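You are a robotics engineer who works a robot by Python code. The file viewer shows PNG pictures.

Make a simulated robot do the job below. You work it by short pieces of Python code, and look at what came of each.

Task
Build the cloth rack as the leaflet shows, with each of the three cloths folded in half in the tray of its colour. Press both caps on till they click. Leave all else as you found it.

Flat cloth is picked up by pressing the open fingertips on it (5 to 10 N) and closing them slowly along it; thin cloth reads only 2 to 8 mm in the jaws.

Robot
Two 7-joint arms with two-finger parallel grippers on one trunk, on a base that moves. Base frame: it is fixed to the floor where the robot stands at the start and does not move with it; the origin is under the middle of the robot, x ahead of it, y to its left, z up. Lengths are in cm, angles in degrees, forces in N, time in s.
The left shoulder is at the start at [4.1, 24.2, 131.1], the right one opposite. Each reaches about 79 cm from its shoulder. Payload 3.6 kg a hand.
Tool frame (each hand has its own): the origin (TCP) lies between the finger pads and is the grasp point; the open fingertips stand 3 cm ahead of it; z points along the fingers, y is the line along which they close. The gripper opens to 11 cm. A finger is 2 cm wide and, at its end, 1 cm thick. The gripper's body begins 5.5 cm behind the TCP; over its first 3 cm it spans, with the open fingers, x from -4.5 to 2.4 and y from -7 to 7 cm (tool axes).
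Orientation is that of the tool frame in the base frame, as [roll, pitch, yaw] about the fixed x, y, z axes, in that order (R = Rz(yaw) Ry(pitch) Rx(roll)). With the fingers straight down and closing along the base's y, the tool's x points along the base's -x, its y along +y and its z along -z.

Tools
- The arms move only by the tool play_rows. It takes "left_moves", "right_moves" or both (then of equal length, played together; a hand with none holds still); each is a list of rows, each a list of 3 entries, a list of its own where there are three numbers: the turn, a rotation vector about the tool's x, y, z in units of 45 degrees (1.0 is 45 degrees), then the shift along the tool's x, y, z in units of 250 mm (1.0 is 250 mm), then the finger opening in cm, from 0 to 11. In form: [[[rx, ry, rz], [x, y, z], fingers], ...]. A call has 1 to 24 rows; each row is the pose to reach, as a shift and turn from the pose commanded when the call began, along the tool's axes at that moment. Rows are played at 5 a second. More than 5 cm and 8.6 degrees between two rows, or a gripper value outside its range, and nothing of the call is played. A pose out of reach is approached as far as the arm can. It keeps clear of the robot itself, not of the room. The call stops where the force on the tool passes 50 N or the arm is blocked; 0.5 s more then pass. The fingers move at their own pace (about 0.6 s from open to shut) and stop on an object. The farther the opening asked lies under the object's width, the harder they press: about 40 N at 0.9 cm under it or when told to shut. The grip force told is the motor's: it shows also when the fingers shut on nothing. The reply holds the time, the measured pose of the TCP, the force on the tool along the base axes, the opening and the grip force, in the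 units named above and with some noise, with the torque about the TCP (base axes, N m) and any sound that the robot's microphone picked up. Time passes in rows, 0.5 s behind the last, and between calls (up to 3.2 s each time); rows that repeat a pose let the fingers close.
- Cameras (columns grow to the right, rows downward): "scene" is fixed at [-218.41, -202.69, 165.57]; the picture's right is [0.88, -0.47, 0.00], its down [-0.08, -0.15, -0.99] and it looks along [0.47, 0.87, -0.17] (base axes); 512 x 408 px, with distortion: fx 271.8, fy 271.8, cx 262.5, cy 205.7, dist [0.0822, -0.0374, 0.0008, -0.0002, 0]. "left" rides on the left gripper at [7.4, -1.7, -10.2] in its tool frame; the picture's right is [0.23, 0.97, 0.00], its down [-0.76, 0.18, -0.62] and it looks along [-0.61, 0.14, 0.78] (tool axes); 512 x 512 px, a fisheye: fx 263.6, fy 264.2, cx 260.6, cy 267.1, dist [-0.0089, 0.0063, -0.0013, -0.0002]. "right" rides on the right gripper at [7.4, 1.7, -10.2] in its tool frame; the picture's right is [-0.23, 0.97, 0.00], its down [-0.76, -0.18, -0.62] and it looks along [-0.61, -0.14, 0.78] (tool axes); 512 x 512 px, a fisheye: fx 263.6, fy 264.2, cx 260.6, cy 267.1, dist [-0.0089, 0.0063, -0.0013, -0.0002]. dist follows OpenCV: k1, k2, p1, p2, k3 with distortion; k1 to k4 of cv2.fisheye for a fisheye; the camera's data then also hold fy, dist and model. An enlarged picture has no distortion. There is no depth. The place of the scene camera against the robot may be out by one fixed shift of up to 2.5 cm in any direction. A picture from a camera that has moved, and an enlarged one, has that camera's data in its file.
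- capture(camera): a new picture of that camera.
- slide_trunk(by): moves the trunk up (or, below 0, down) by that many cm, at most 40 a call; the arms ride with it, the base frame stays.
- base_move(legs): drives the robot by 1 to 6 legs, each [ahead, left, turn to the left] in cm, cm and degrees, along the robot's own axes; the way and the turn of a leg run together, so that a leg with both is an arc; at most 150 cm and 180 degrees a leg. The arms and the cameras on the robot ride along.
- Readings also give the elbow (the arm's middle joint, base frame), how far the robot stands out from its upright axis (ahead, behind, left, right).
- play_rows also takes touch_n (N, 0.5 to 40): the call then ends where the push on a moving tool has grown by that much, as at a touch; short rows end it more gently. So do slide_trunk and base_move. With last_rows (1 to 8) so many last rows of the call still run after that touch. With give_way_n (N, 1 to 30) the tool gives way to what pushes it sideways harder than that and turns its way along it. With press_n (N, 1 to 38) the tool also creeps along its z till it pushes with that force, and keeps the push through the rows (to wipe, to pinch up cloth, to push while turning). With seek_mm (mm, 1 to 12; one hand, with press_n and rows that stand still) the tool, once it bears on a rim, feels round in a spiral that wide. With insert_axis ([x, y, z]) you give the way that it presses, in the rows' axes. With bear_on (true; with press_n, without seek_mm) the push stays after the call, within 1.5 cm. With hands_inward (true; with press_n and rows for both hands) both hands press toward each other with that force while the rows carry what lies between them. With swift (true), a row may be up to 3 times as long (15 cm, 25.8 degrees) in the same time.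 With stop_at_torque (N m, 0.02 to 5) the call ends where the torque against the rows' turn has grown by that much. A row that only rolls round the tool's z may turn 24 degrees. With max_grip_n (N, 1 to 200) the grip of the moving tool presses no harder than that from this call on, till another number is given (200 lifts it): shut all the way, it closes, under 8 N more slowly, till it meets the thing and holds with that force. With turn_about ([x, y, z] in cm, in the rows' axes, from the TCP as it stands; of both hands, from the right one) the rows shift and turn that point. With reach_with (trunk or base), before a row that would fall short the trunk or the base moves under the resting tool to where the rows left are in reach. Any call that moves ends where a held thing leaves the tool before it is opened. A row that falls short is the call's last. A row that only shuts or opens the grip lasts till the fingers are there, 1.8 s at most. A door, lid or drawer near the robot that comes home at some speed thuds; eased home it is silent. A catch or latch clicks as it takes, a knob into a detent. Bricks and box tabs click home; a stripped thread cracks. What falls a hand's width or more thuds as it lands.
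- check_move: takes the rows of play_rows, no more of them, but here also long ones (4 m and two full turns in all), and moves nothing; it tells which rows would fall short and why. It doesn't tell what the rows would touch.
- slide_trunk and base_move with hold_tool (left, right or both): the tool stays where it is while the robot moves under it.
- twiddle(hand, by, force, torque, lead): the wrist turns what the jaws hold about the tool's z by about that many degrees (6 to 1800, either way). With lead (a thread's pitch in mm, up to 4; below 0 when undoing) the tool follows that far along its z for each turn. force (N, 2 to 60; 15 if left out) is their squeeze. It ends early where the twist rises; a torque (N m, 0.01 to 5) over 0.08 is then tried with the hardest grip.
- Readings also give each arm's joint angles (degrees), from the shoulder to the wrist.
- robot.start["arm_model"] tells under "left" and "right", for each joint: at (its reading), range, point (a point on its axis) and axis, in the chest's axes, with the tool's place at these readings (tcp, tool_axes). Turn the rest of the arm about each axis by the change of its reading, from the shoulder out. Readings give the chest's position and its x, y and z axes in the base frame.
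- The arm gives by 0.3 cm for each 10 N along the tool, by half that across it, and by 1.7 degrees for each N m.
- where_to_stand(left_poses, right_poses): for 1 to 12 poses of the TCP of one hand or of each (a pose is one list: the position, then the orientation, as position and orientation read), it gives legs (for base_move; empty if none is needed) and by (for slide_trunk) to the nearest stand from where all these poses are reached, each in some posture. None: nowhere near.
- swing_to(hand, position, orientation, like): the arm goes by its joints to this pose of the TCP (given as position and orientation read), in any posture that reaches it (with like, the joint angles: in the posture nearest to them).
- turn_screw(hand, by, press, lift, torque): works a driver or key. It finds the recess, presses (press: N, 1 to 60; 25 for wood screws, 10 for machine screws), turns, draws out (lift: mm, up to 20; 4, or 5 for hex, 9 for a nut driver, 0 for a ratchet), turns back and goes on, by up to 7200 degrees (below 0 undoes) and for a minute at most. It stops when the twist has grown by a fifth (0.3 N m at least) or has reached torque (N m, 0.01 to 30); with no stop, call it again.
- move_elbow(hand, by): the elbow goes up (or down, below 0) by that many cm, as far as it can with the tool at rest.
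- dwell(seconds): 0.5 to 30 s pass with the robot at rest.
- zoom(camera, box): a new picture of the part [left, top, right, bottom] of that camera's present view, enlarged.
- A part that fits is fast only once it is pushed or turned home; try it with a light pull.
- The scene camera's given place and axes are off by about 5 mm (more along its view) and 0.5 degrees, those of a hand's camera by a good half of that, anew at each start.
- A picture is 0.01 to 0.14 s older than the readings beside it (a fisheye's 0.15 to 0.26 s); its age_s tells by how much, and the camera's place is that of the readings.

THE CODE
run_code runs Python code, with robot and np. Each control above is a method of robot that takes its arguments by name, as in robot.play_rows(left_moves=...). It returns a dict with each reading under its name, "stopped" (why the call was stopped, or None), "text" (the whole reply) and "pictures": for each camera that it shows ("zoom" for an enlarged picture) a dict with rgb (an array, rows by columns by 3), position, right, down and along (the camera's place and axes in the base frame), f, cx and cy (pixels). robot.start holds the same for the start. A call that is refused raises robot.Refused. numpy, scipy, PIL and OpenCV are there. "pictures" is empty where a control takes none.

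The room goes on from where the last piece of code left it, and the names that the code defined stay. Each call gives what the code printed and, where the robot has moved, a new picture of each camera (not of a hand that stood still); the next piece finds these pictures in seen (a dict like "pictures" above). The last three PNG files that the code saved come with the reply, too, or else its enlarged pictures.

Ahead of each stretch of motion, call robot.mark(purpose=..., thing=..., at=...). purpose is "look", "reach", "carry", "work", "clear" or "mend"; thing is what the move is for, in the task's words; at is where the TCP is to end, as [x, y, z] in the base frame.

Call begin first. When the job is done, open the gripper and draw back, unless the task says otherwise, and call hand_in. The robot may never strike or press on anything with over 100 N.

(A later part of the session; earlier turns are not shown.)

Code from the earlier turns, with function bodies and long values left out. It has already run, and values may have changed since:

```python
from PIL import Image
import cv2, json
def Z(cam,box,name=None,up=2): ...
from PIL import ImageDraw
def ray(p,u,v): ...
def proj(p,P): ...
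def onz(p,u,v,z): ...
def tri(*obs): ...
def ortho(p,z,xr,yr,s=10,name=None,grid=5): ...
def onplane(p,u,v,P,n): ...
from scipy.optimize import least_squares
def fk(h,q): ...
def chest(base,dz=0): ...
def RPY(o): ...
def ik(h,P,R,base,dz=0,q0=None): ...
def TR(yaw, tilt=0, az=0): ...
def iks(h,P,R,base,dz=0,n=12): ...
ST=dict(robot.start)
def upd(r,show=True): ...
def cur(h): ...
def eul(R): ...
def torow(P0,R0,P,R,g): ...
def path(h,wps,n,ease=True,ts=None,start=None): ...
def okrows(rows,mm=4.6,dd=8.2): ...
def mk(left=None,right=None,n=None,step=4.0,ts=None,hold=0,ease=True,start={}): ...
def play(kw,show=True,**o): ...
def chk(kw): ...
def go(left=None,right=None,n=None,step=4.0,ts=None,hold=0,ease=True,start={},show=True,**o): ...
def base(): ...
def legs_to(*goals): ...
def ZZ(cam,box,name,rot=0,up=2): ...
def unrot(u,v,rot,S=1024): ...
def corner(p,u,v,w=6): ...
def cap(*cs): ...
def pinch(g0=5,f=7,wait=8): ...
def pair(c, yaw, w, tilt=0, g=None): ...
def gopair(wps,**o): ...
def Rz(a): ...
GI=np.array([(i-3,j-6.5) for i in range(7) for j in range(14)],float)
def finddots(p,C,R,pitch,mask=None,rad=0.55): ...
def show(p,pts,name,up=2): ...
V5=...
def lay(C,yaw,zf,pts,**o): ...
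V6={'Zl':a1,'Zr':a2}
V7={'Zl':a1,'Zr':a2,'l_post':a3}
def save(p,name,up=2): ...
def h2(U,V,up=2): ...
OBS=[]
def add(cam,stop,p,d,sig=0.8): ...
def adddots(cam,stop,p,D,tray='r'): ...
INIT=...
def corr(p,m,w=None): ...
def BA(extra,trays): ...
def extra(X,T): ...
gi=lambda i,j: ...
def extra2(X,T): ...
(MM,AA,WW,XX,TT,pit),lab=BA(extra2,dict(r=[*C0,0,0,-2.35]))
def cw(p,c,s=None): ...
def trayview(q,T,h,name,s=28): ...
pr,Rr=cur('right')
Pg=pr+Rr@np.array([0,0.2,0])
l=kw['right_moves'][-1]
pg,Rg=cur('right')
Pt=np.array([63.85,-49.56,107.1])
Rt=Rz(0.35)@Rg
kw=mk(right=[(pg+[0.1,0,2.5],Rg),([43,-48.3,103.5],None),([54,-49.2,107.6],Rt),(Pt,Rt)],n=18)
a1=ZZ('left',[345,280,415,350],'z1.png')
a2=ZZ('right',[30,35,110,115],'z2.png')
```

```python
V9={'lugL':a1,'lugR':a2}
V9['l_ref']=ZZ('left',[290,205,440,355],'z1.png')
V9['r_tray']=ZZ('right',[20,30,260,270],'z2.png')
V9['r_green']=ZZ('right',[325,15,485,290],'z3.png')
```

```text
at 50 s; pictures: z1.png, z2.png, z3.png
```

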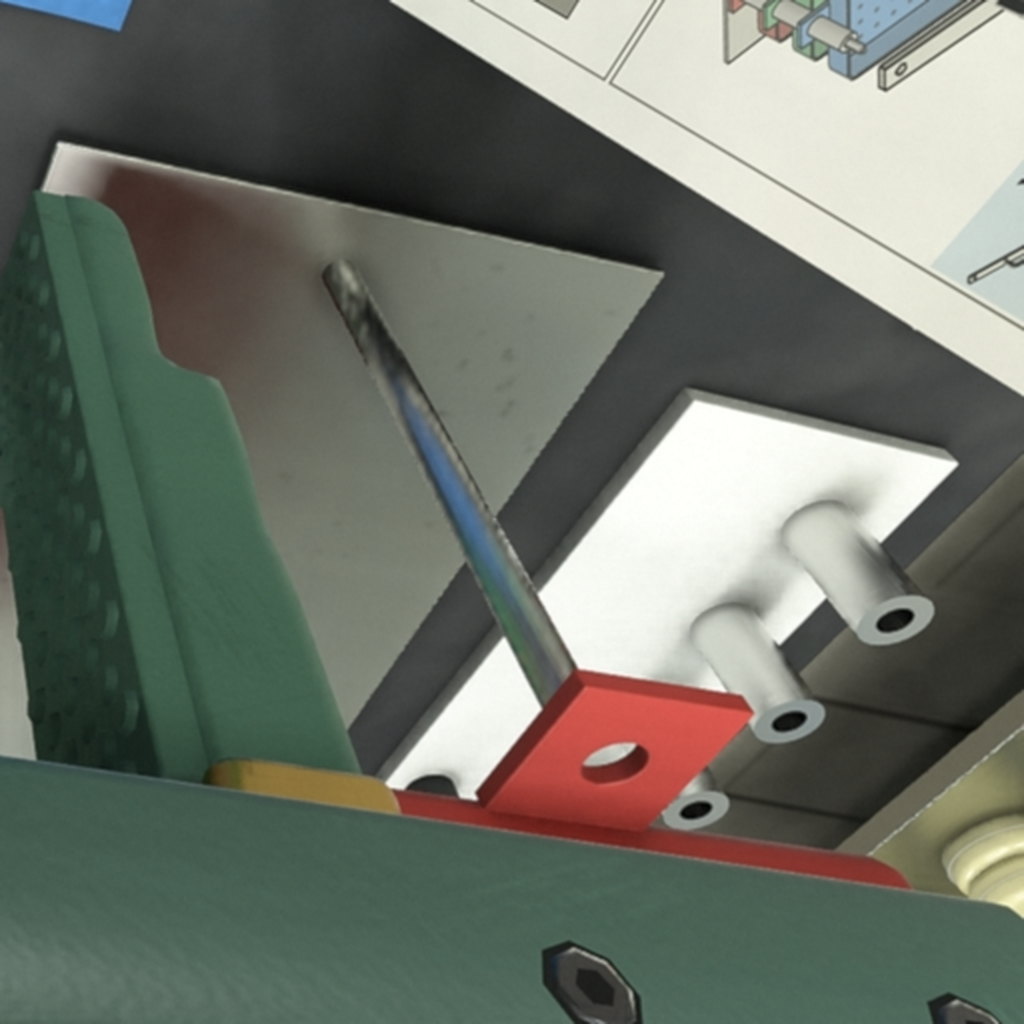

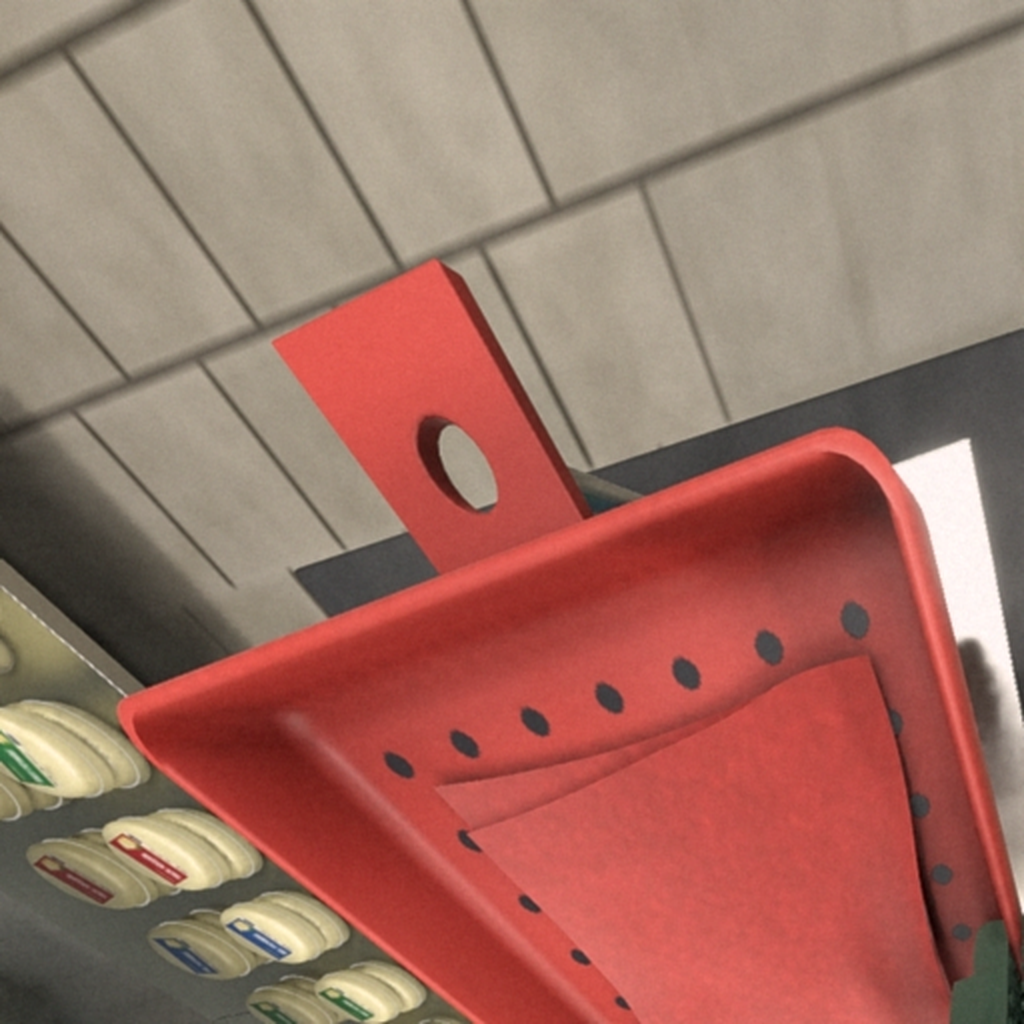

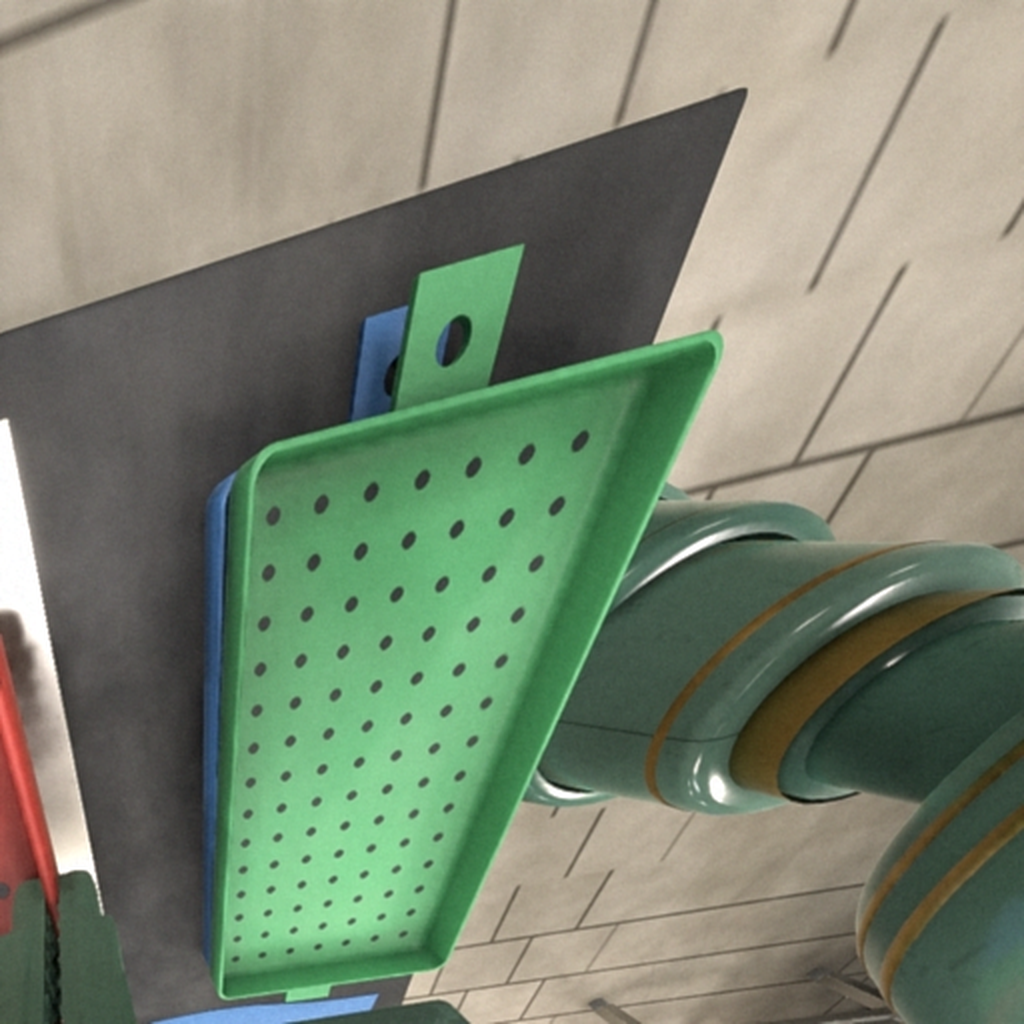

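```python
def loc(k,s):
    if isinstance(k,str):
        sg=1 if k[1]=='L' else -1
        if k[0]=='h': return np.array([0,sg*s[2],s[5]])
        return np.array([(-1 if k[2]=='1' else 1)*s[3],sg*s[4],s[5]])
    return np.r_[GI[k]*s[:2],0]
SH0=np.array([2.16,2.01,16.91,1.815,18.78,0.03])
def BA(extra,trays,free=()):
    stops=sorted({(o[0],o[1]) for o in OBS});names=sorted({o[3] for o in OBS if isinstance(o[3],str)});tn=sorted(trays)
    groups={}
    for o in OBS: groups.setdefault(id(o[2]),[]).append(o)
    def unpack(x):
        M=dict(left=x[0:6],right=x[6:12]);A=dict(left=x[12:18],right=x[18:24]);i=24
        W={s:x[i+6*k:i+6*k+6] for k,s in enumerate(stops)};i+=6*len(stops)
        X={n:x[i+3*k:i+3*k+3] for k,n in enumerate(names)};i+=3*len(names)
        T={n:x[i+6*k:i+6*k+6] for k,n in enumerate(tn)};return M,A,W,X,T,x[-6:]
    def res(x,det=False):
        M,A,W,X,T,sh=unpack(x);r=[];lab=[]
        TR_={n:RPY(t[3:]) for n,t in T.items()}
        for g in groups.values():
            c,s,p=g[0][:3];q=corr(p,M[c],A[c]+W[(c,s)])
            P=np.array([X[o[3]] if isinstance(o[3],str) else T[o[3][0]][:3]+TR_[o[3][0]]@loc(o[3][1],sh) for o in g])
            e=(proj(q,P)-np.array([o[4:6] for o in g]))/np.array([o[6] for o in g])[:,None];r.append(e.ravel())
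            if det: lab+=[(c,s,o[3],e[k].round(1)) for k,o in enumerate(g)]
        for c in M: r+=[M[c]/0.25,A[c]/.25]
        for s in W: r.append(W[s]/np.array([.08,.08,.08,.15,.15,.15]))
        for n in X: r.append((X[n]-INIT[n])/10)
        for n in T: r.append(T[n][3:5]/(2 if n in free else 0.05))
        r.append(np.array(extra(X,T,sh)))
        return lab if det else np.concatenate(r)
    x0=np.r_[MM['left'],MM['right'],AA['left'],AA['right'],np.ravel([WW.get(s,np.zeros(6)) for s in stops]),np.ravel([XX.get(n,INIT[n]) for n in names]),np.ravel([trays[n] for n in tn]),SH0]
    s=least_squares(res,x0,loss='soft_l1',f_scale=2,max_nfev=40)
    return unpack(s.x),res(s.x,True)
OBS[:]=[o[:3]+(('r',o[3]),)+o[4:] if o[3] in('hL','hR','lL1','lL2','lR1','lR2') else o for o in OBS]
INIT.update(tNR=[32,-65,84.3],tFR=[95,-68,84.3])
add('left',7,V9['lugL'],{('h','hL'):(641,614),('h','lL1'):(578,458),('h','lL2'):(926,514),'s3':(806,711)},1.0)
add('left',7,V9['l_ref'],dict(cNL=(59,145),cFL=(663,273),s1=(895,620),s2=(788,721),s3=(695,809),wNL=(694,400),wFL=(957,463)))
add('right',9,V9['lugR'],{('h','hR'):(705,716),('h','lR2'):(420,528),('h','lR1'):(675,400),'tFR':(456,880)},1.2)
add('right',9,V9['r_tray'],{'cNR':(969,438),'tFR':(293,570),**{('h',i*14):uv for i,uv in enumerate([(854,621),(768,647),(685,673),(609,698),(535,721),(465,743),(398,765)])},('h',3):(942,874),('h',4):(962,933)})
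add('right',9,V9['r_green'],{('g','hR'):(454,340),('g','lR2'):(421,273),('g','lR1'):(524,244),'tNR':(746,89),'cNR':(7,420)})
add('right',5,V5['Zr'],dict(tNR=(467,129)));add('right',7,V7['Zr'],{'tNR':(884,200),('g','lR1'):(638,372)},1.2);add('right',5,V5['r_postR'],dict(tFR=(198,650)))
add('right',6,V6['Zr'],{('g','hR'):(538,285),('g','lR1'):(588,153)},1.2);add('left',7,V7['Zl'],{('g','lL1'):(583,156),('g','lL2'):(767,201)},1.2)
q=cw(V9['r_green'],'right');a=onz(q,*h2(422,479),87.65);b=onz(q,*h2(318,947),87.65);print(a,b)
yg=np.degrees(np.arctan2(-(b-a)[0],(b-a)[1]));Cg=(a+b)/2
D=finddots(q,Cg,Rz(yg),SH0[:2]);print(len(D));adddots('right',9,V9['r_green'],D,'g')
def extra3(X,T,sh):
    e=[(X[k][2]-X['bL'][2])/.02 for k in('bR','cFL','cNL','cNR','cFR')]
    e+=[*((X['pL']-X['bL'])[:2]/.02),*((X['pR']-X['bR'])[:2]/.02),(X['pL'][2]-X['pR'][2])/.02]
    e+=[(X['s%d'%i][2]-X['s1'][2])/.02 for i in range(2,7)]+[(X[k][2]-X['wNL'][2])/.02 for k in('wFL','wFR','wNR')]+[(X['barR'][2]-X['wNL'][2])/.2,(X['k1'][2]-X['k2'][2])/.02]
    e+=[(np.linalg.norm(X['pL']-X['pR'])-2*sh[2])/.03,(X['bL'][2]-84.6)/.4,(X['tNR'][2]-X['tFR'][2])/.05]
    c=(X['cFL']+X['cNL']+X['cFR']+X['cNR'])/4
    e+=[*((X['cFL']+X['cNR']-X['cFR']-X['cNL'])[:2]/.03),*((c-(X['bL']+X['bR'])/2)[:2]/.03),(X['cFL']-X['cNL'])@(X['cNL']-X['cNR'])/38/.03,(X['cFL']-X['cNL'])@(X['bL']-X['bR'])/20/.03]
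    return e
import time;t0=time.time()
(MM,AA,WW,XX,TT,SH),lab=BA(extra3,dict(r=TT['r'],g=[*Cg,0,0,yg],h=[72.2,-45.1,103.4,0,0,-2.3]),('h',))
print(time.time()-t0,MM,AA,WW,TT,SH,sep='\n')
for k,v in XX.items(): print(k,v,end='; ')
print([l for l in lab if np.abs(l[3]).max()>1.5])
for s in 'LR': print(s,TT['h'][:3]+RPY(TT['h'][3:])@loc('h'+s,SH)-XX['p'+s])
```

```text
[ 44.33 -56.68  87.65] [ 46.64 -30.37  87.65]
98
8.356050491333008
{'left': array([-0.15, -0.03,  0.09,  0.21, -0.31,  0.18]), 'right': array([-0.17,  0.06,  0.12, -0.  ,  0.26,  0.25])}
{'left': array([ 0.08, -0.07, -0.09,  0.27,  0.13, -0.25]), 'right': array([-0.08,  0.07, -0.04,  0.22,  0.38,  0.08])}
{('left', 5): array([ 0.01, -0.03,  0.04,  0.02, -0.02, -0.05]), ('left', 6): array([ 0.01,  0.01, -0.07,  0.1 , -0.07, -0.05]), ('left', 7): array([-0.01,  0.01,  0.01, -0.03,  0.14,  0.02]), ('right', 5): array([-0.03, -0.02, -0.04, -0.11, -0.03,  0.05]), ('right', 6): array([-0.01,  0.01,  0.08,  0.15,  0.11, -0.1 ]), ('right', 7): array([-0.05, -0.04,  0.06,  0.03,  0.1 ,  0.  ]), ('right', 9): array([ 0.08,  0.06, -0.11,  0.  , -0.06,  0.08])}
{'g': array([ 45.81, -43.56,  87.69,  -0.01,  -0.01,  -5.12]), 'h': array([ 72.41, -45.12, 103.05,  -0.52,   1.06,  -2.55]), 'r': array([ 45.83, -43.55,  90.71,  -0.02,  -0.02,  -2.65])}
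[ 2.15  2.01 16.9   1.8  18.76  0.02]
bL [ 72.85 -28.28  84.94]; bR [ 71.51 -62.04  84.94]; barR [ 92.82 -25.08  84.8 ]; cFL [ 82.41 -26.56  84.94]; cFR [ 80.88 -64.52  84.94]; cNL [ 63.47 -25.81  84.94]; cNR [ 61.95 -63.77  84.94]; k1 [ 86.27 -50.54  86.63]; k2 [ 86.13 -56.29  86.63]; pL [ 72.84 -28.28 102.16]; pR [ 71.51 -62.04 102.15]; s1 [ 92.87 -34.61  89.53]; s2 [ 92.54 -39.65  89.53]; s3 [ 92.15 -44.66  89.53]; s4 [ 91.7  -49.79  89.53]; s5 [ 91.45 -54.7   89.53]; s6 [ 91.06 -59.73  89.53]; tFR [ 95.98 -68.84  84.06]; tNR [ 33.07 -64.24  84.06]; wFL [ 96.04 -31.4   84.8 ]; wFR [ 93.74 -63.42  84.8 ]; wNL [ 86.07 -30.7   84.8 ]; wNR [ 83.71 -62.65  84.8 ]; [('right', 6, ('r', 'lR1'), array([-1.7,  0.6])), ('left', 7, ('r', 'lL2'), array([-0.7,  2.2])), ('left', 7, 's3', array([-1.6, -1.9])), ('left', 7, 'cFL', array([1.1, 2.2]))]
L [0.31 0.04 0.76]
R [0.15 0.03 1.08]
at 50 s; pictures: none, as the robot has not moved
```

```python
def fixpose(h,Tnow,Cgoal,yawgoal):
    # hand pose that brings the held thing (pose Tnow) level to Cgoal
    p,R=cur(h);D=Rz(yawgoal)@RPY(Tnow[3:]).T
    return np.array(Cgoal)+D@(p-Tnow[:3]),D@R
CR=(XX['pL']+XX['pR'])/2;d=XX['pL']-XX['pR'];YR=np.degrees(np.arctan2(-d[0],d[1]));print(CR,YR)
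Pf,Rf=fixpose('right',TT['h'],[CR[0],CR[1],TT['h'][2]],YR);print(Pf-cur('right')[0],eul(Rf))
robot.mark(purpose='carry',thing='red tray',at=[Pf[0],Pf[1],89.0])
r=go(right=[(Pf,Rf),(Pf-[0,0,2.6],Rf)],n=9,ts=[0,.3,1],ease=False,touch_n=4)
a1=ZZ('left',[345,260,415,330],'z1.png')
a2=ZZ('right',[30,35,110,115],'z2.png')
```

```text
[ 72.18 -45.16 102.16] -2.266490928636398
[-0.28 -0.11 -0.2 ] [-179.14, 0.32, -92.22]
t=52.9 stop=None
 l p=[55.98, -16.95, 109.99] o=[179.8, -0.1, 88.3] F=[-0.2, 0.1, 0.0] T=[-0.02, -0.02, 0.0] open=2.51 grip=0.0 q=[77, 31, -69, 92, 121, -127, 6]
 r p=[63.59, -49.74, 104.23] o=[-179.1, 0.3, -92.2] F=[0.7, 0.1, -2.4] T=[-0.11, 0.24, -0.08] open=0.24 grip=39.9 q=[71, 24, -65, 72, 105, -119, -2]
  | right joints allow a turn about the tool's z of: [180.0, -170.0]
at 53 s; pictures: scene, right, z1.png, z2.png
```

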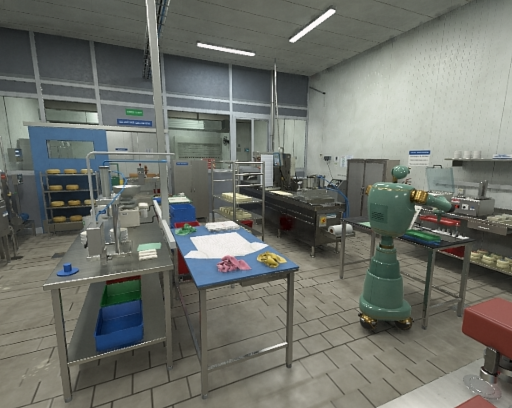

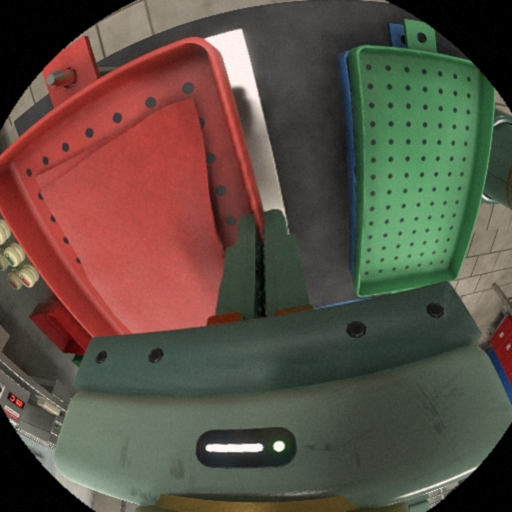

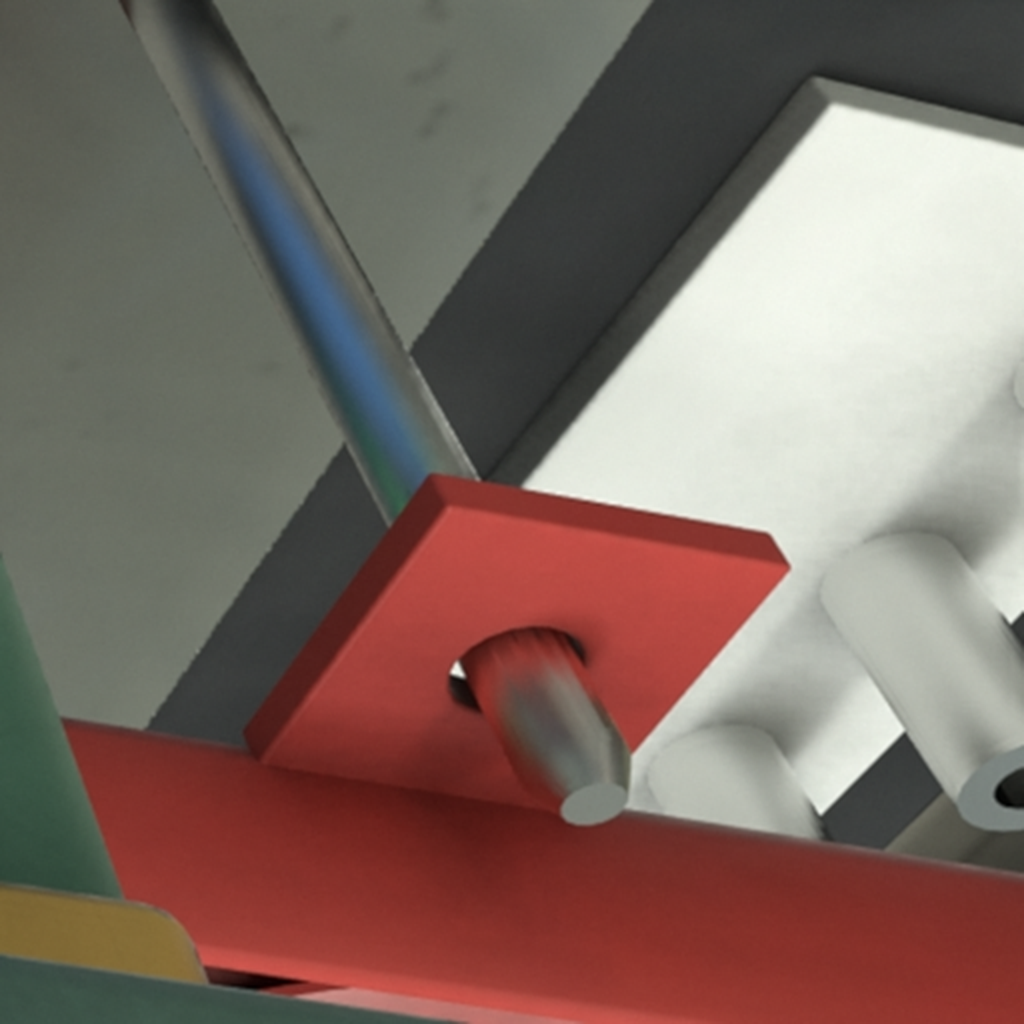

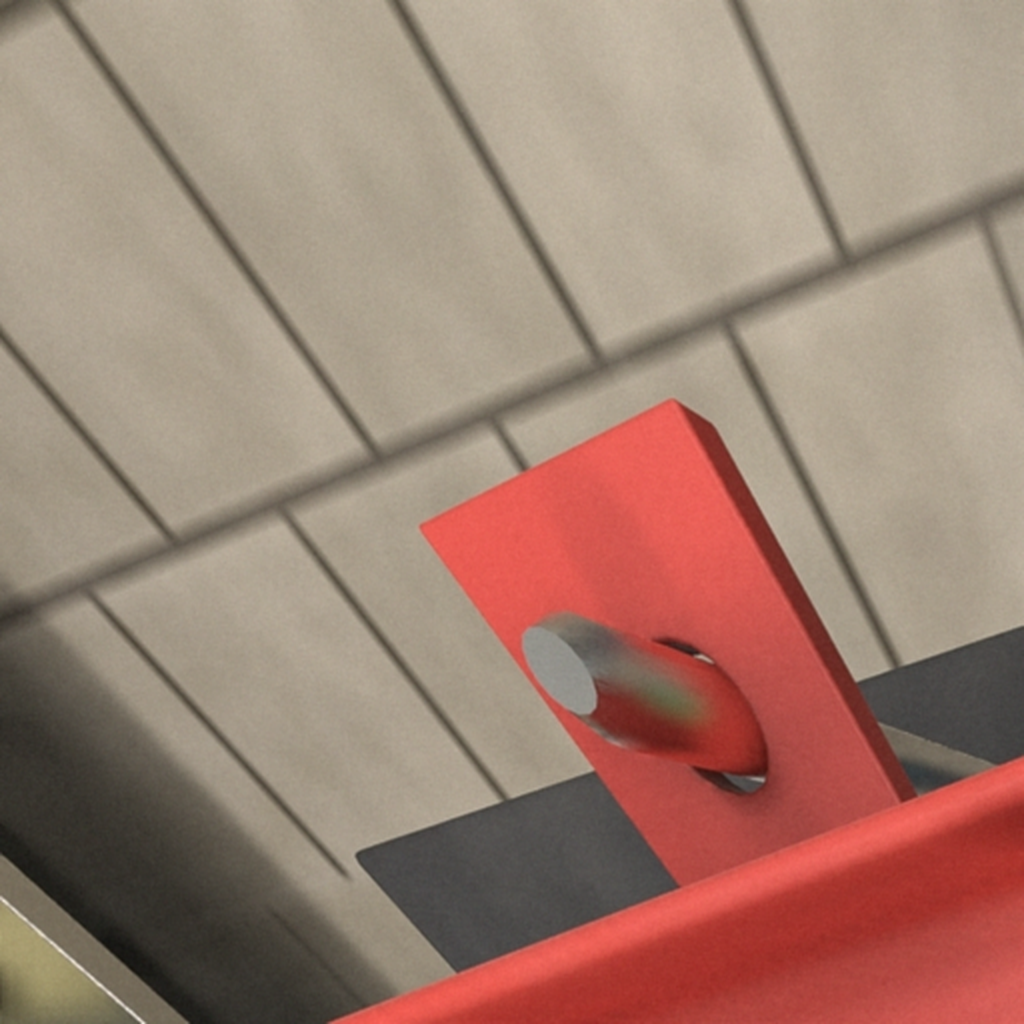

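```python
p,R=cur('right');RED_ON=(p.copy(),R.copy())
r=go(right=[(p-[0,0,16.0],R)],n=24,ease=False,touch_n=6)
```

```text
t=59.8 stop=stopped in row 24 (right hand): the force on the tool changed by as much as was asked; the commanded pose now lies on the row's line, as far along as the tool got
 l p=[55.93, -16.94, 110.0] o=[179.8, -0.1, 88.3] F=[-0.4, 0.2, 0.2] T=[-0.04, -0.05, 0.0] open=2.51 grip=0.0 q=[77, 31, -69, 92, 121, -127, 6]
 r p=[63.63, -49.63, 89.2] o=[-179.1, 0.0, -92.1] F=[0.9, 0.1, -1.5] T=[-0.22, 0.2, -0.1] open=0.24 grip=39.8 q=[59, 16, -66, 53, 84, -95, -23]
  | right joints allow a turn about the tool's z of: [200.0, -140.0]
  | stopped in row 24 (right hand): the force on the tool changed by as much as was asked; the commanded pose now lies on the row's line, as far along as the tool got
at 60 s; pictures: scene, right
```

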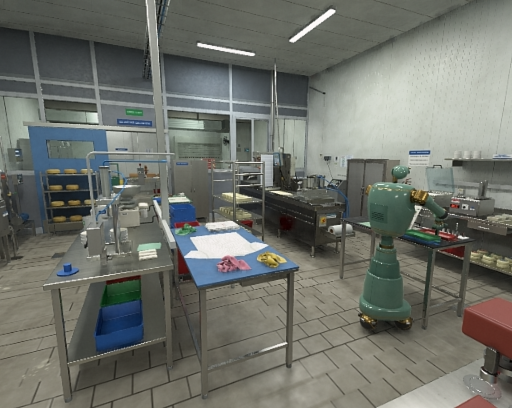

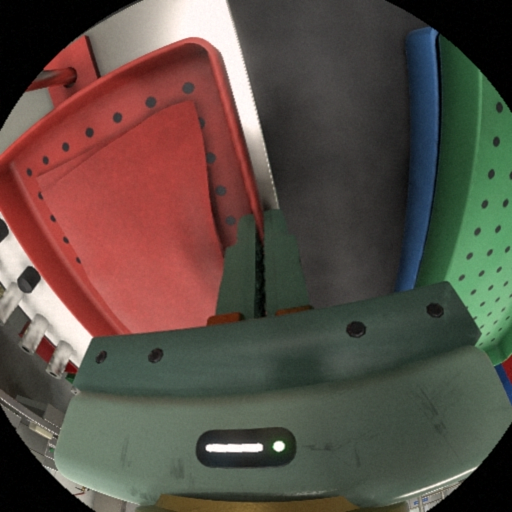

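```python
qs=ST['right_joint angles']
def tcp_for(g,R,d=2.0): return np.array(g,float)-d*R[:,2]
Rs=TR(0,30,0);print(Rs)
for b in([21,-26,15],[21,-26,22]):
    print(b)
    q=[60,15,-70,55,85,-90,-110]
    for nm,g in(('s6',[91.06,-59.7,88.6]),('s6up',[91.06,-59.7,107]),('s1',[92.9,-34.6,88.6]),('pRtop',[71.5,-62,107]),('pR',[71.5,-62,89]),('pLtop',[72.8,-28.3,107]),('pL',[72.8,-28.3,89])):
        print(nm,ik('right',tcp_for(g,Rs),Rs,b,0,q))
p,R=cur('right');b=base()
def rel(b,x,y,z): return np.array([b[0],b[1],z])+Rz(b[2])@np.array([x,y,0])
kw=mk(right=[(p+[0,0,3],R,2.0),([63,-52,99],R,3.4),([62,-68,110],TR(-15,30,-15),3.4)],left=[(cur('left')[0],),(cur('left')[0],),(rel(b,42,15,111),TR(90+b[2]),5)],ts=[0,.1,.3,1]);print(len(kw['right_moves']));chk(kw)
```

```text
[[ 0.87 -0.    0.5 ]
 [ 0.   -1.   -0.  ]
 [ 0.5   0.   -0.87]]
[21, -26, 15]
s6 (array([  53.,   49.,  -64.,   53.,   73.,  -49., -143.]), 0.0, array([ 54., -65., 117.]))
s6up (array([  64.,   60.,  -56.,   75.,   83.,  -79., -130.]), 0.0, array([ 53., -69., 124.]))
s1 (array([  64.,   18.,  -75.,   40.,   61.,  -57., -117.]), 0.0, array([ 59., -48., 117.]))
pRtop (array([  63.,   97.,  -74.,  124.,   78.,  -65., -109.]), 0.0, array([ 39., -79., 132.]))
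pR (array([ 38.,  81., -77., 106.,  42., -44., -96.]), 0.0, array([ 44., -77., 125.]))
pLtop (array([  72.,   35.,  -76.,  114.,   85., -120.,  -52.]), 0.0, array([ 60., -57., 122.]))
pL (array([ 45.,  29., -71.,  97.,  49., -97., -71.]), 0.0, array([ 53., -56., 110.]))
[21, -26, 22]
s6 (array([  46.,   61.,  -63.,   63.,   73.,  -45., -137.]), 0.0, array([ 55., -66., 119.]))
s6up (array([  60.,   75.,  -58.,   83.,   87.,  -73., -128.]), 0.0, array([ 54., -71., 126.]))
s1 (array([  59.,   32.,  -70.,   56.,   58.,  -63., -108.]), 0.0, array([ 61., -52., 116.]))
pRtop (array([  67.,  110.,  -83.,  128.,   76.,  -59., -110.]), 0.0, array([ 39., -78., 135.]))
pR (array([ 41.,  90., -89., 110.,  31., -38., -81.]), 0.0, array([ 47., -75., 129.]))
pLtop (array([  72.,   45.,  -76.,  121.,   87., -121.,  -47.]), 0.0, array([ 62., -57., 123.]))
pL (array([ 41.,  37., -68., 104.,  49., -99., -65.]), 0.0, array([ 56., -56., 111.]))
18
check: every row is in reach
at 60 s; pictures: scene
```

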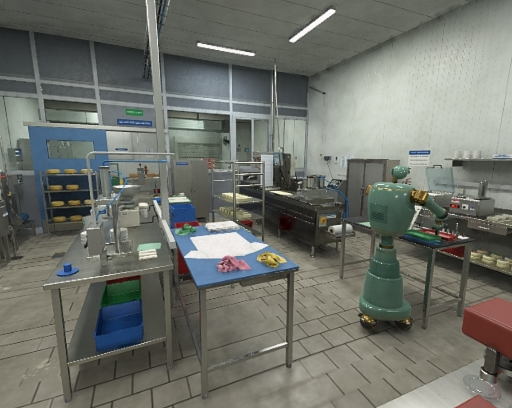

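```python
robot.mark(purpose='clear',thing='red tray',at=[63,-52,99])
r=play(dict(right_moves=[[[0,0,0],[0,0,0],2.0]]),show=False)
robot.mark(purpose='reach',thing='spacer',at=[90.1,-59.7,90.3])
p,R=cur('right')
r=go(right=[(p+[0,0,3],R,2.0),([63,-52,99],R,3.4),([62,-70,110],TR(-15,30,-15),3.4)],left=[(cur('left')[0],),(cur('left')[0],),(rel(b:=base(),42,15,111),TR(90+b[2]),5)],ts=[0,.1,.3,1])
P10=cap()
```

```text
t=64.5 stop=None
 l p=[48.1, -18.39, 111.05] o=[-180.0, 0.1, 93.0] F=[0.0, 0.5, 0.1] T=[-0.07, 0.01, 0.0] open=4.91 grip=0.1 q=[80, 38, -75, 112, 126, -124, 24]
 r p=[62.14, -70.11, 109.89] o=[179.7, -29.8, -14.6] F=[-0.1, -0.1, -0.1] T=[-0.01, -0.01, 0.01] open=3.37 grip=0.1 q=[59, 60, -54, 105, 81, -100, -93]
  | left joints allow a turn about the tool's z of: [220.0, -190.0]
  | right joints allow a turn about the tool's z of: [270.0, -80.0]
at 64 s; pictures: scene, right, left
```

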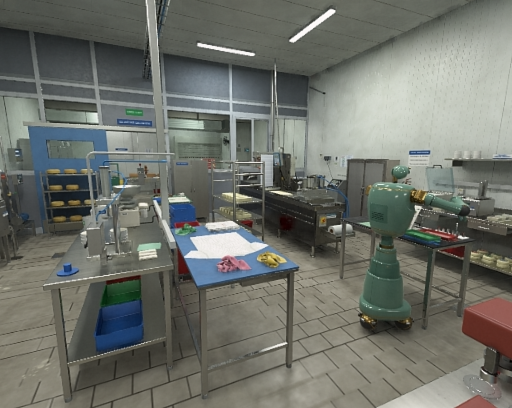

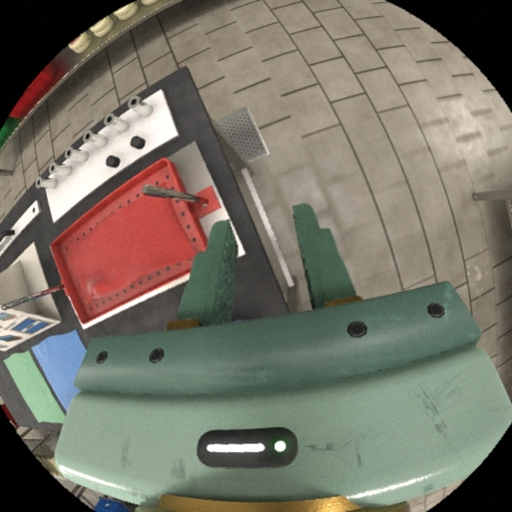

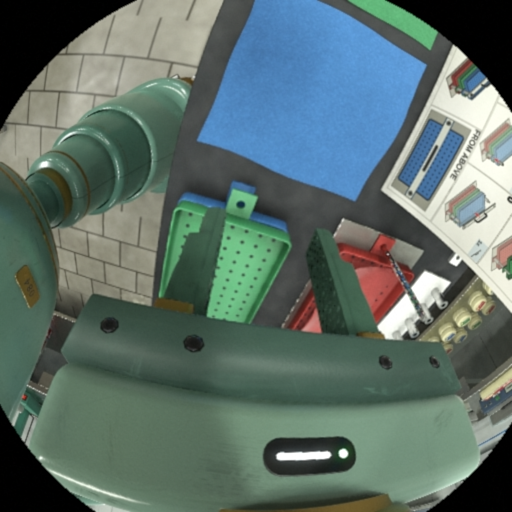

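```python
V10={'r':Z('right',[25,80,245,340])}
def legs_to(*goals):
    b=base();out=[]
    for g in goals:
        t=g[2]-b[2];d=Rz(-b[2]-t/2)[:2,:2]@(np.array(g[:2])-b[:2])/np.sinc(t/360)
        out.append([float(d[0]),float(d[1]),float(t)]);b=np.array(g,float)
    return out
robot.mark(purpose='reach',thing='spacer',at=[90.1,-59.7,90.3])
r=upd(robot.base_move(legs=legs_to([21,-26.5,18])));print(base(),ST['chest position'])
P11=cap()
```

```text
t=67.0 stop=None
 l p=[56.26, 0.53, 111.05] o=[180.0, 0.1, 107.9] F=[-0.2, -0.1, -0.1] T=[0.01, -0.02, 0.01] open=4.91 grip=0.1 q=[80, 38, -75, 112, 126, -124, 24]
 r p=[83.13, -45.75, 109.9] o=[179.8, -29.8, 0.2] F=[0.2, -0.2, -0.1] T=[0.02, 0.02, 0.02] open=3.37 grip=0.1 q=[59, 60, -54, 105, 81, -100, -93]
[ 21.23 -26.62  18.1 ] [23.38, -26.13, 131.12]
at 67 s; pictures: scene, right, left, 095_zoom.png
```

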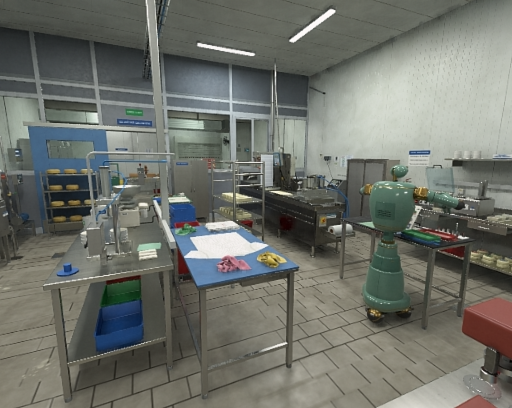

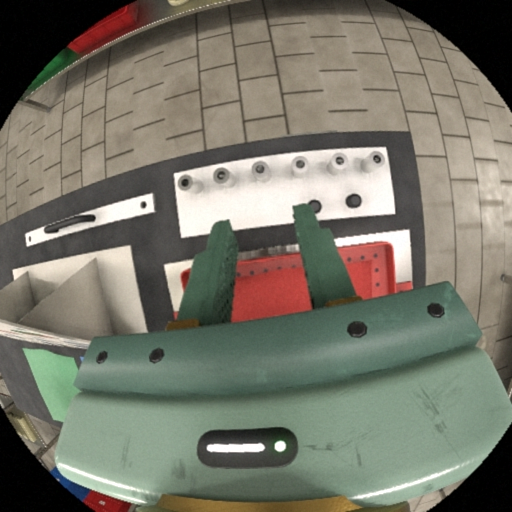

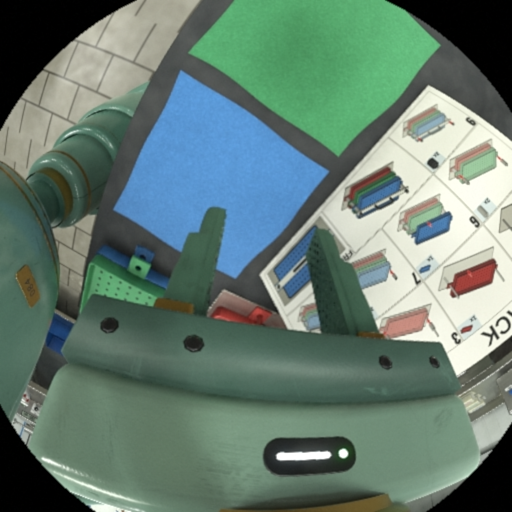

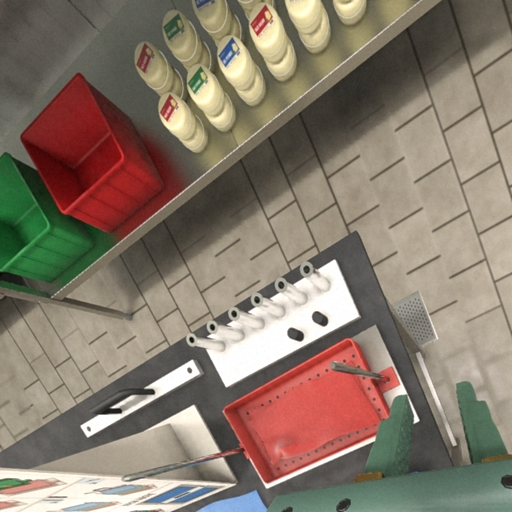

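```python
V11={'sp':ZZ('right',[165,135,405,250],'z1.png'),'bar':ZZ('right',[0,185,165,345],'z2.png')}
V11['sc']=ZZ('scene',[425,188,475,228],'z3.png')
```

```text
at 67 s; pictures: z1.png, z2.png, z3.png
```

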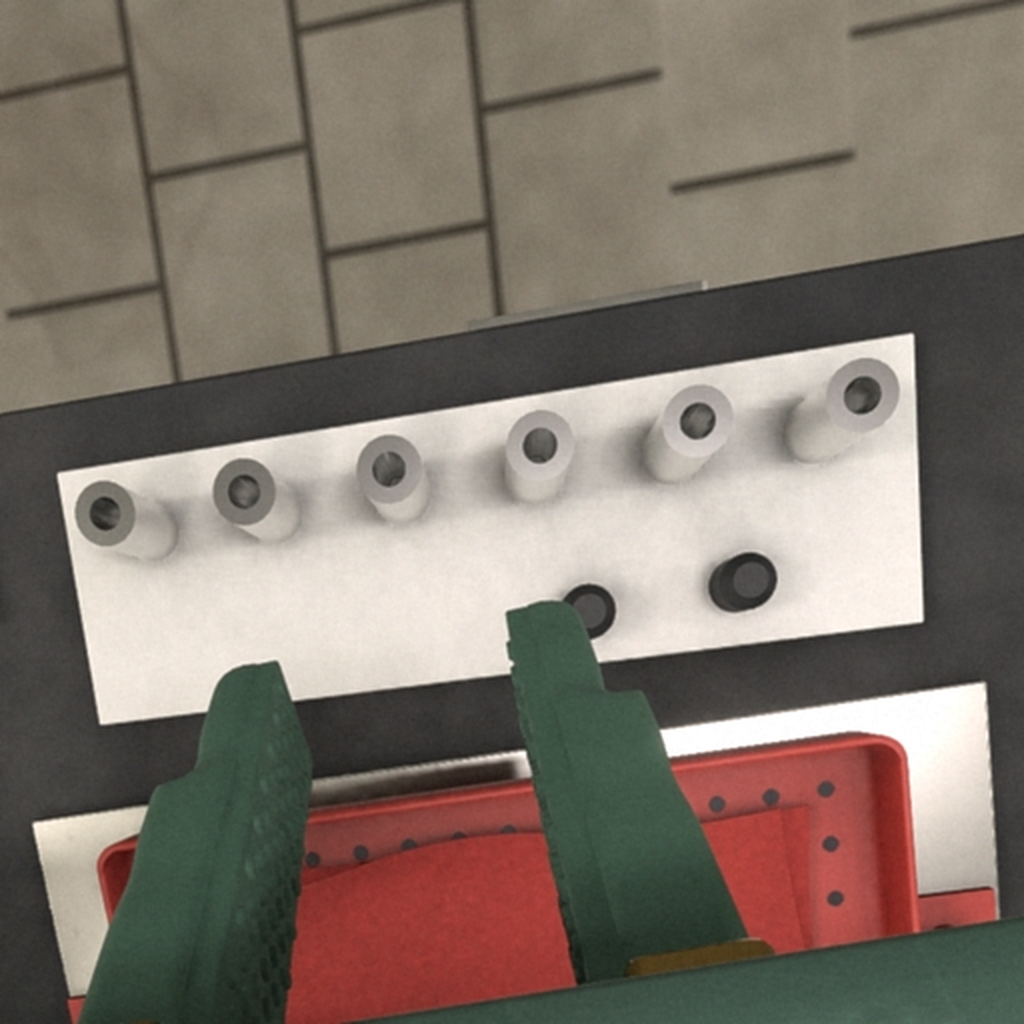

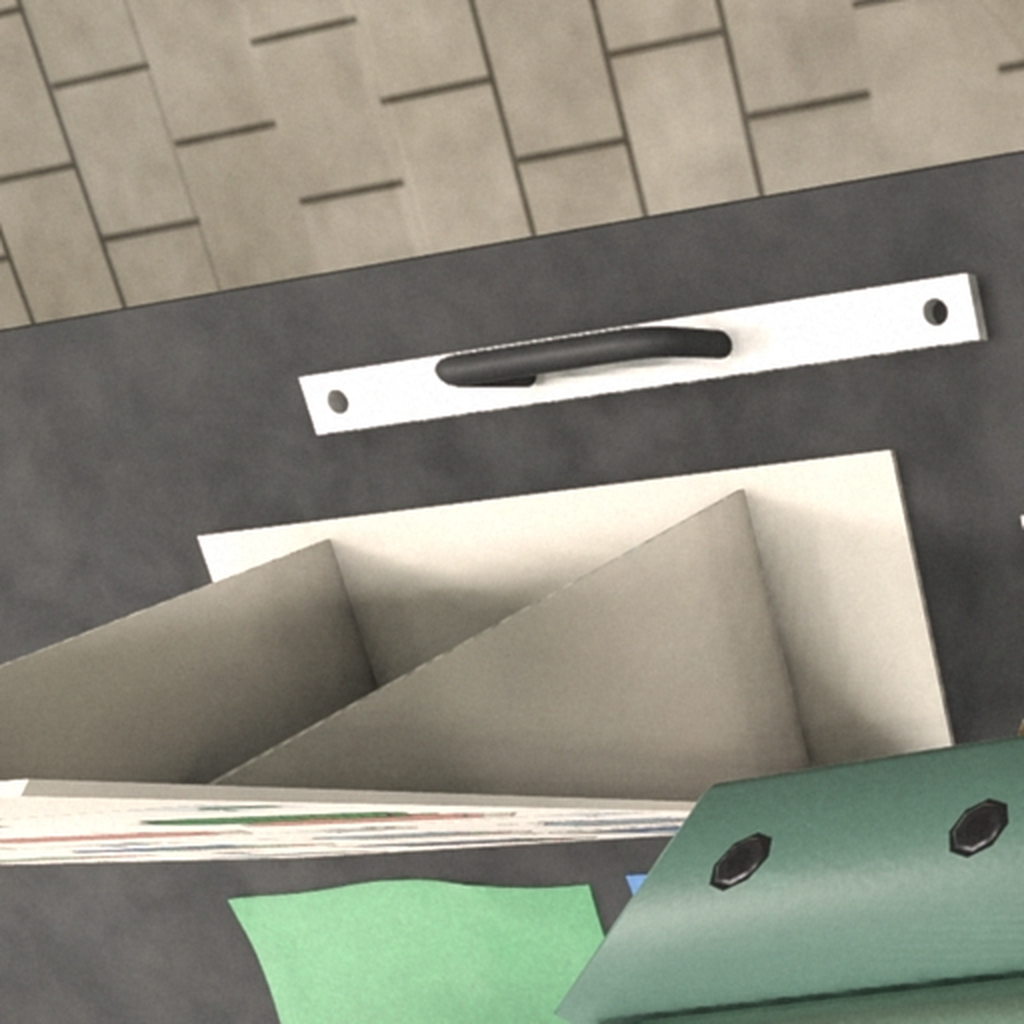

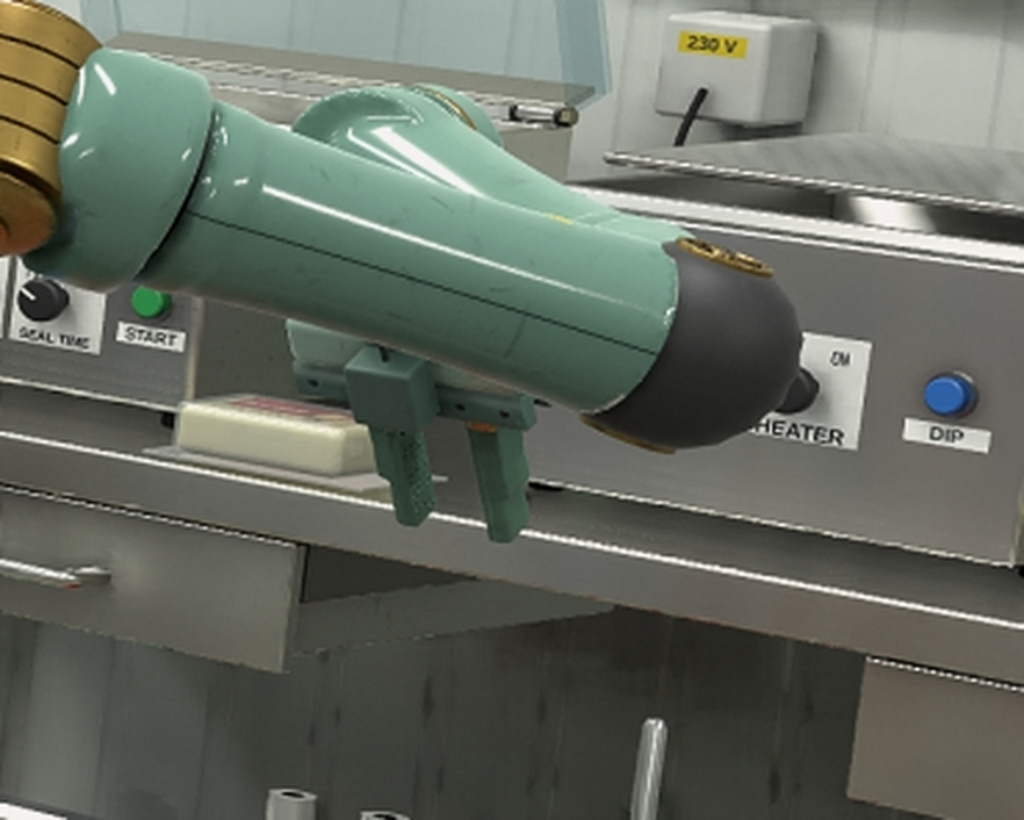

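```python
add('right',11,V11['sp'],dict(s1=(105,513),s2=(244,492),s3=(388,468),s4=(540,444),s5=(698,421),s6=(862,395),wFL=(58,473),wNL=(101,724),wFR=(913,334),wNR=(923,622),k2=(751,579),k1=(590,609),cFL=(33,822),cFR=(986,683)))
INIT.update(barL=[95,9,85],bc1=[96,-27,85],bc2=[93,-27,85],bc3=[97,11,85],bc4=[94,11,85])
add('right',11,V11['bar'],dict(barR=(935,312),barL=(338,401),bc1=(967,273),bc2=(979,339),bc3=(299,378),bc4=(317,435)))
add('left',5,V5['l_post'],dict(bc2=(801,436),bc1=(891,464)))
def extra4(X,T,sh):
    e=extra3(X,T,sh)
    return e+[(X[k][2]-X['barR'][2])/.02 for k in('barL','bc1','bc2','bc3','bc4')]
(MM,AA,WW,XX,TT,SH),lab=BA(extra4,TT,('h',))
print(MM,AA,WW[('right',11)],sep='\n')
for k,v in XX.items(): print(k,v,end='; ')
print([l for l in lab if np.abs(l[3]).max()>2])
def cm(p,c='right'): return corr(p,MM[c])
def told(X,p,c,s):
    # a world point of the adjustment, in the frame that the arm reckons in at that view
    a=cw(p,c,s);b=cm(p,c);Ra=np.stack([a['right'],a['down'],a['along']],1);Rb=np.stack([b['right'],b['down'],b['along']],1)
    return b['position']+Rb@np.linalg.solve(Ra,np.array(X)-a['position'])
S6=told(XX['s6'],V11['sp'],'right',11);print(S6, XX['s6']-AA['right'][:3]-WW[('right',11)][:3])
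```

```text
{'left': array([-0.17, -0.01,  0.15,  0.21, -0.3 ,  0.23]), 'right': array([-0.16, -0.07,  0.1 ,  0.16,  0.12,  0.23])}
{'left': array([ 0.08, -0.12, -0.09,  0.26,  0.1 , -0.27]), 'right': array([-0.07,  0.13, -0.05,  0.41,  0.37,  0.12])}
[ 0.05  0.03 -0.14  0.04 -0.06  0.1 ]
bL [ 72.82 -28.41  84.99]; bR [ 71.43 -62.1   84.99]; barL [95.01  8.68 85.13]; barR [ 92.48 -25.16  85.13]; bc1 [ 93.83 -27.17  85.13]; bc2 [ 90.83 -26.93  85.13]; bc3 [96.59 10.51 85.13]; bc4 [93.6  10.71 85.13]; cFL [ 82.37 -26.7   84.99]; cFR [ 80.78 -64.6   84.99]; cNL [ 63.46 -25.92  84.99]; cNR [ 61.89 -63.81  84.99]; k1 [ 86.27 -50.77  86.58]; k2 [ 86.14 -56.5   86.58]; pL [ 72.81 -28.4  102.17]; pR [ 71.43 -62.1  102.16]; s1 [ 92.75 -34.72  89.64]; s2 [ 92.39 -39.73  89.64]; s3 [ 92.02 -44.74  89.64]; s4 [ 91.63 -49.81  89.63]; s5 [ 91.25 -54.78  89.64]; s6 [ 90.86 -59.79  89.64]; tFR [ 95.88 -68.93  84.09]; tNR [ 33.08 -64.25  84.09]; wFL [ 95.78 -31.47  85.05]; wFR [ 93.38 -63.45  85.06]; wNL [ 85.85 -30.74  85.05]; wNR [ 83.42 -62.68  85.06]; [('left', 7, ('r', 'lL2'), array([-0.8,  2.2])), ('left', 7, 'cFL', array([1. , 2.1]))]
[ 91.01 -60.23  89.96] [ 90.89 -59.95  89.83]
at 67 s; pictures: none, as the robot has not moved
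```

```python
Rs=TR(0,30,0)
def sp_tcp(top,R=Rs,depth=0.5): return np.array(top,float)-[0,0,depth]-2.0*R[:,2]
top=np.array([90.9,-60.0,89.83]);Pg=sp_tcp(top);print(Pg)
robot.mark(purpose='reach',thing='spacer',at=Pg.tolist())
kw=mk(right=[(Pg+[-2.5,1.5,10],Rs,3.6),(Pg+[-0.8,0,3.2],Rs,3.6)],step=3.2);chk(kw)
r=play(kw)
a=ZZ('right',[205,150,325,270],'z1.png')
q=cm(a);show(a,[proj(q,top)],'z1.png')
```

```text
[ 89.9  -60.    91.06]
check: every row is in reach
t=69.3 stop=None
 l p=[56.32, 0.58, 111.03] o=[-179.9, 0.1, 107.9] F=[-0.1, 0.1, 0.2] T=[-0.02, -0.02, 0.0] open=4.91 grip=0.1 q=[80, 38, -75, 112, 126, -124, 24]
 r p=[89.13, -59.94, 94.23] o=[-179.9, -30.1, -0.1] F=[0.4, 0.2, 0.3] T=[-0.03, 0.08, -0.01] open=3.67 grip=0.0 q=[44, 59, -52, 71, 70, -58, -133]
  | right joints allow a turn about the tool's z of: [360.0, -40.0]
at 69 s; pictures: scene, right, z1.png
```

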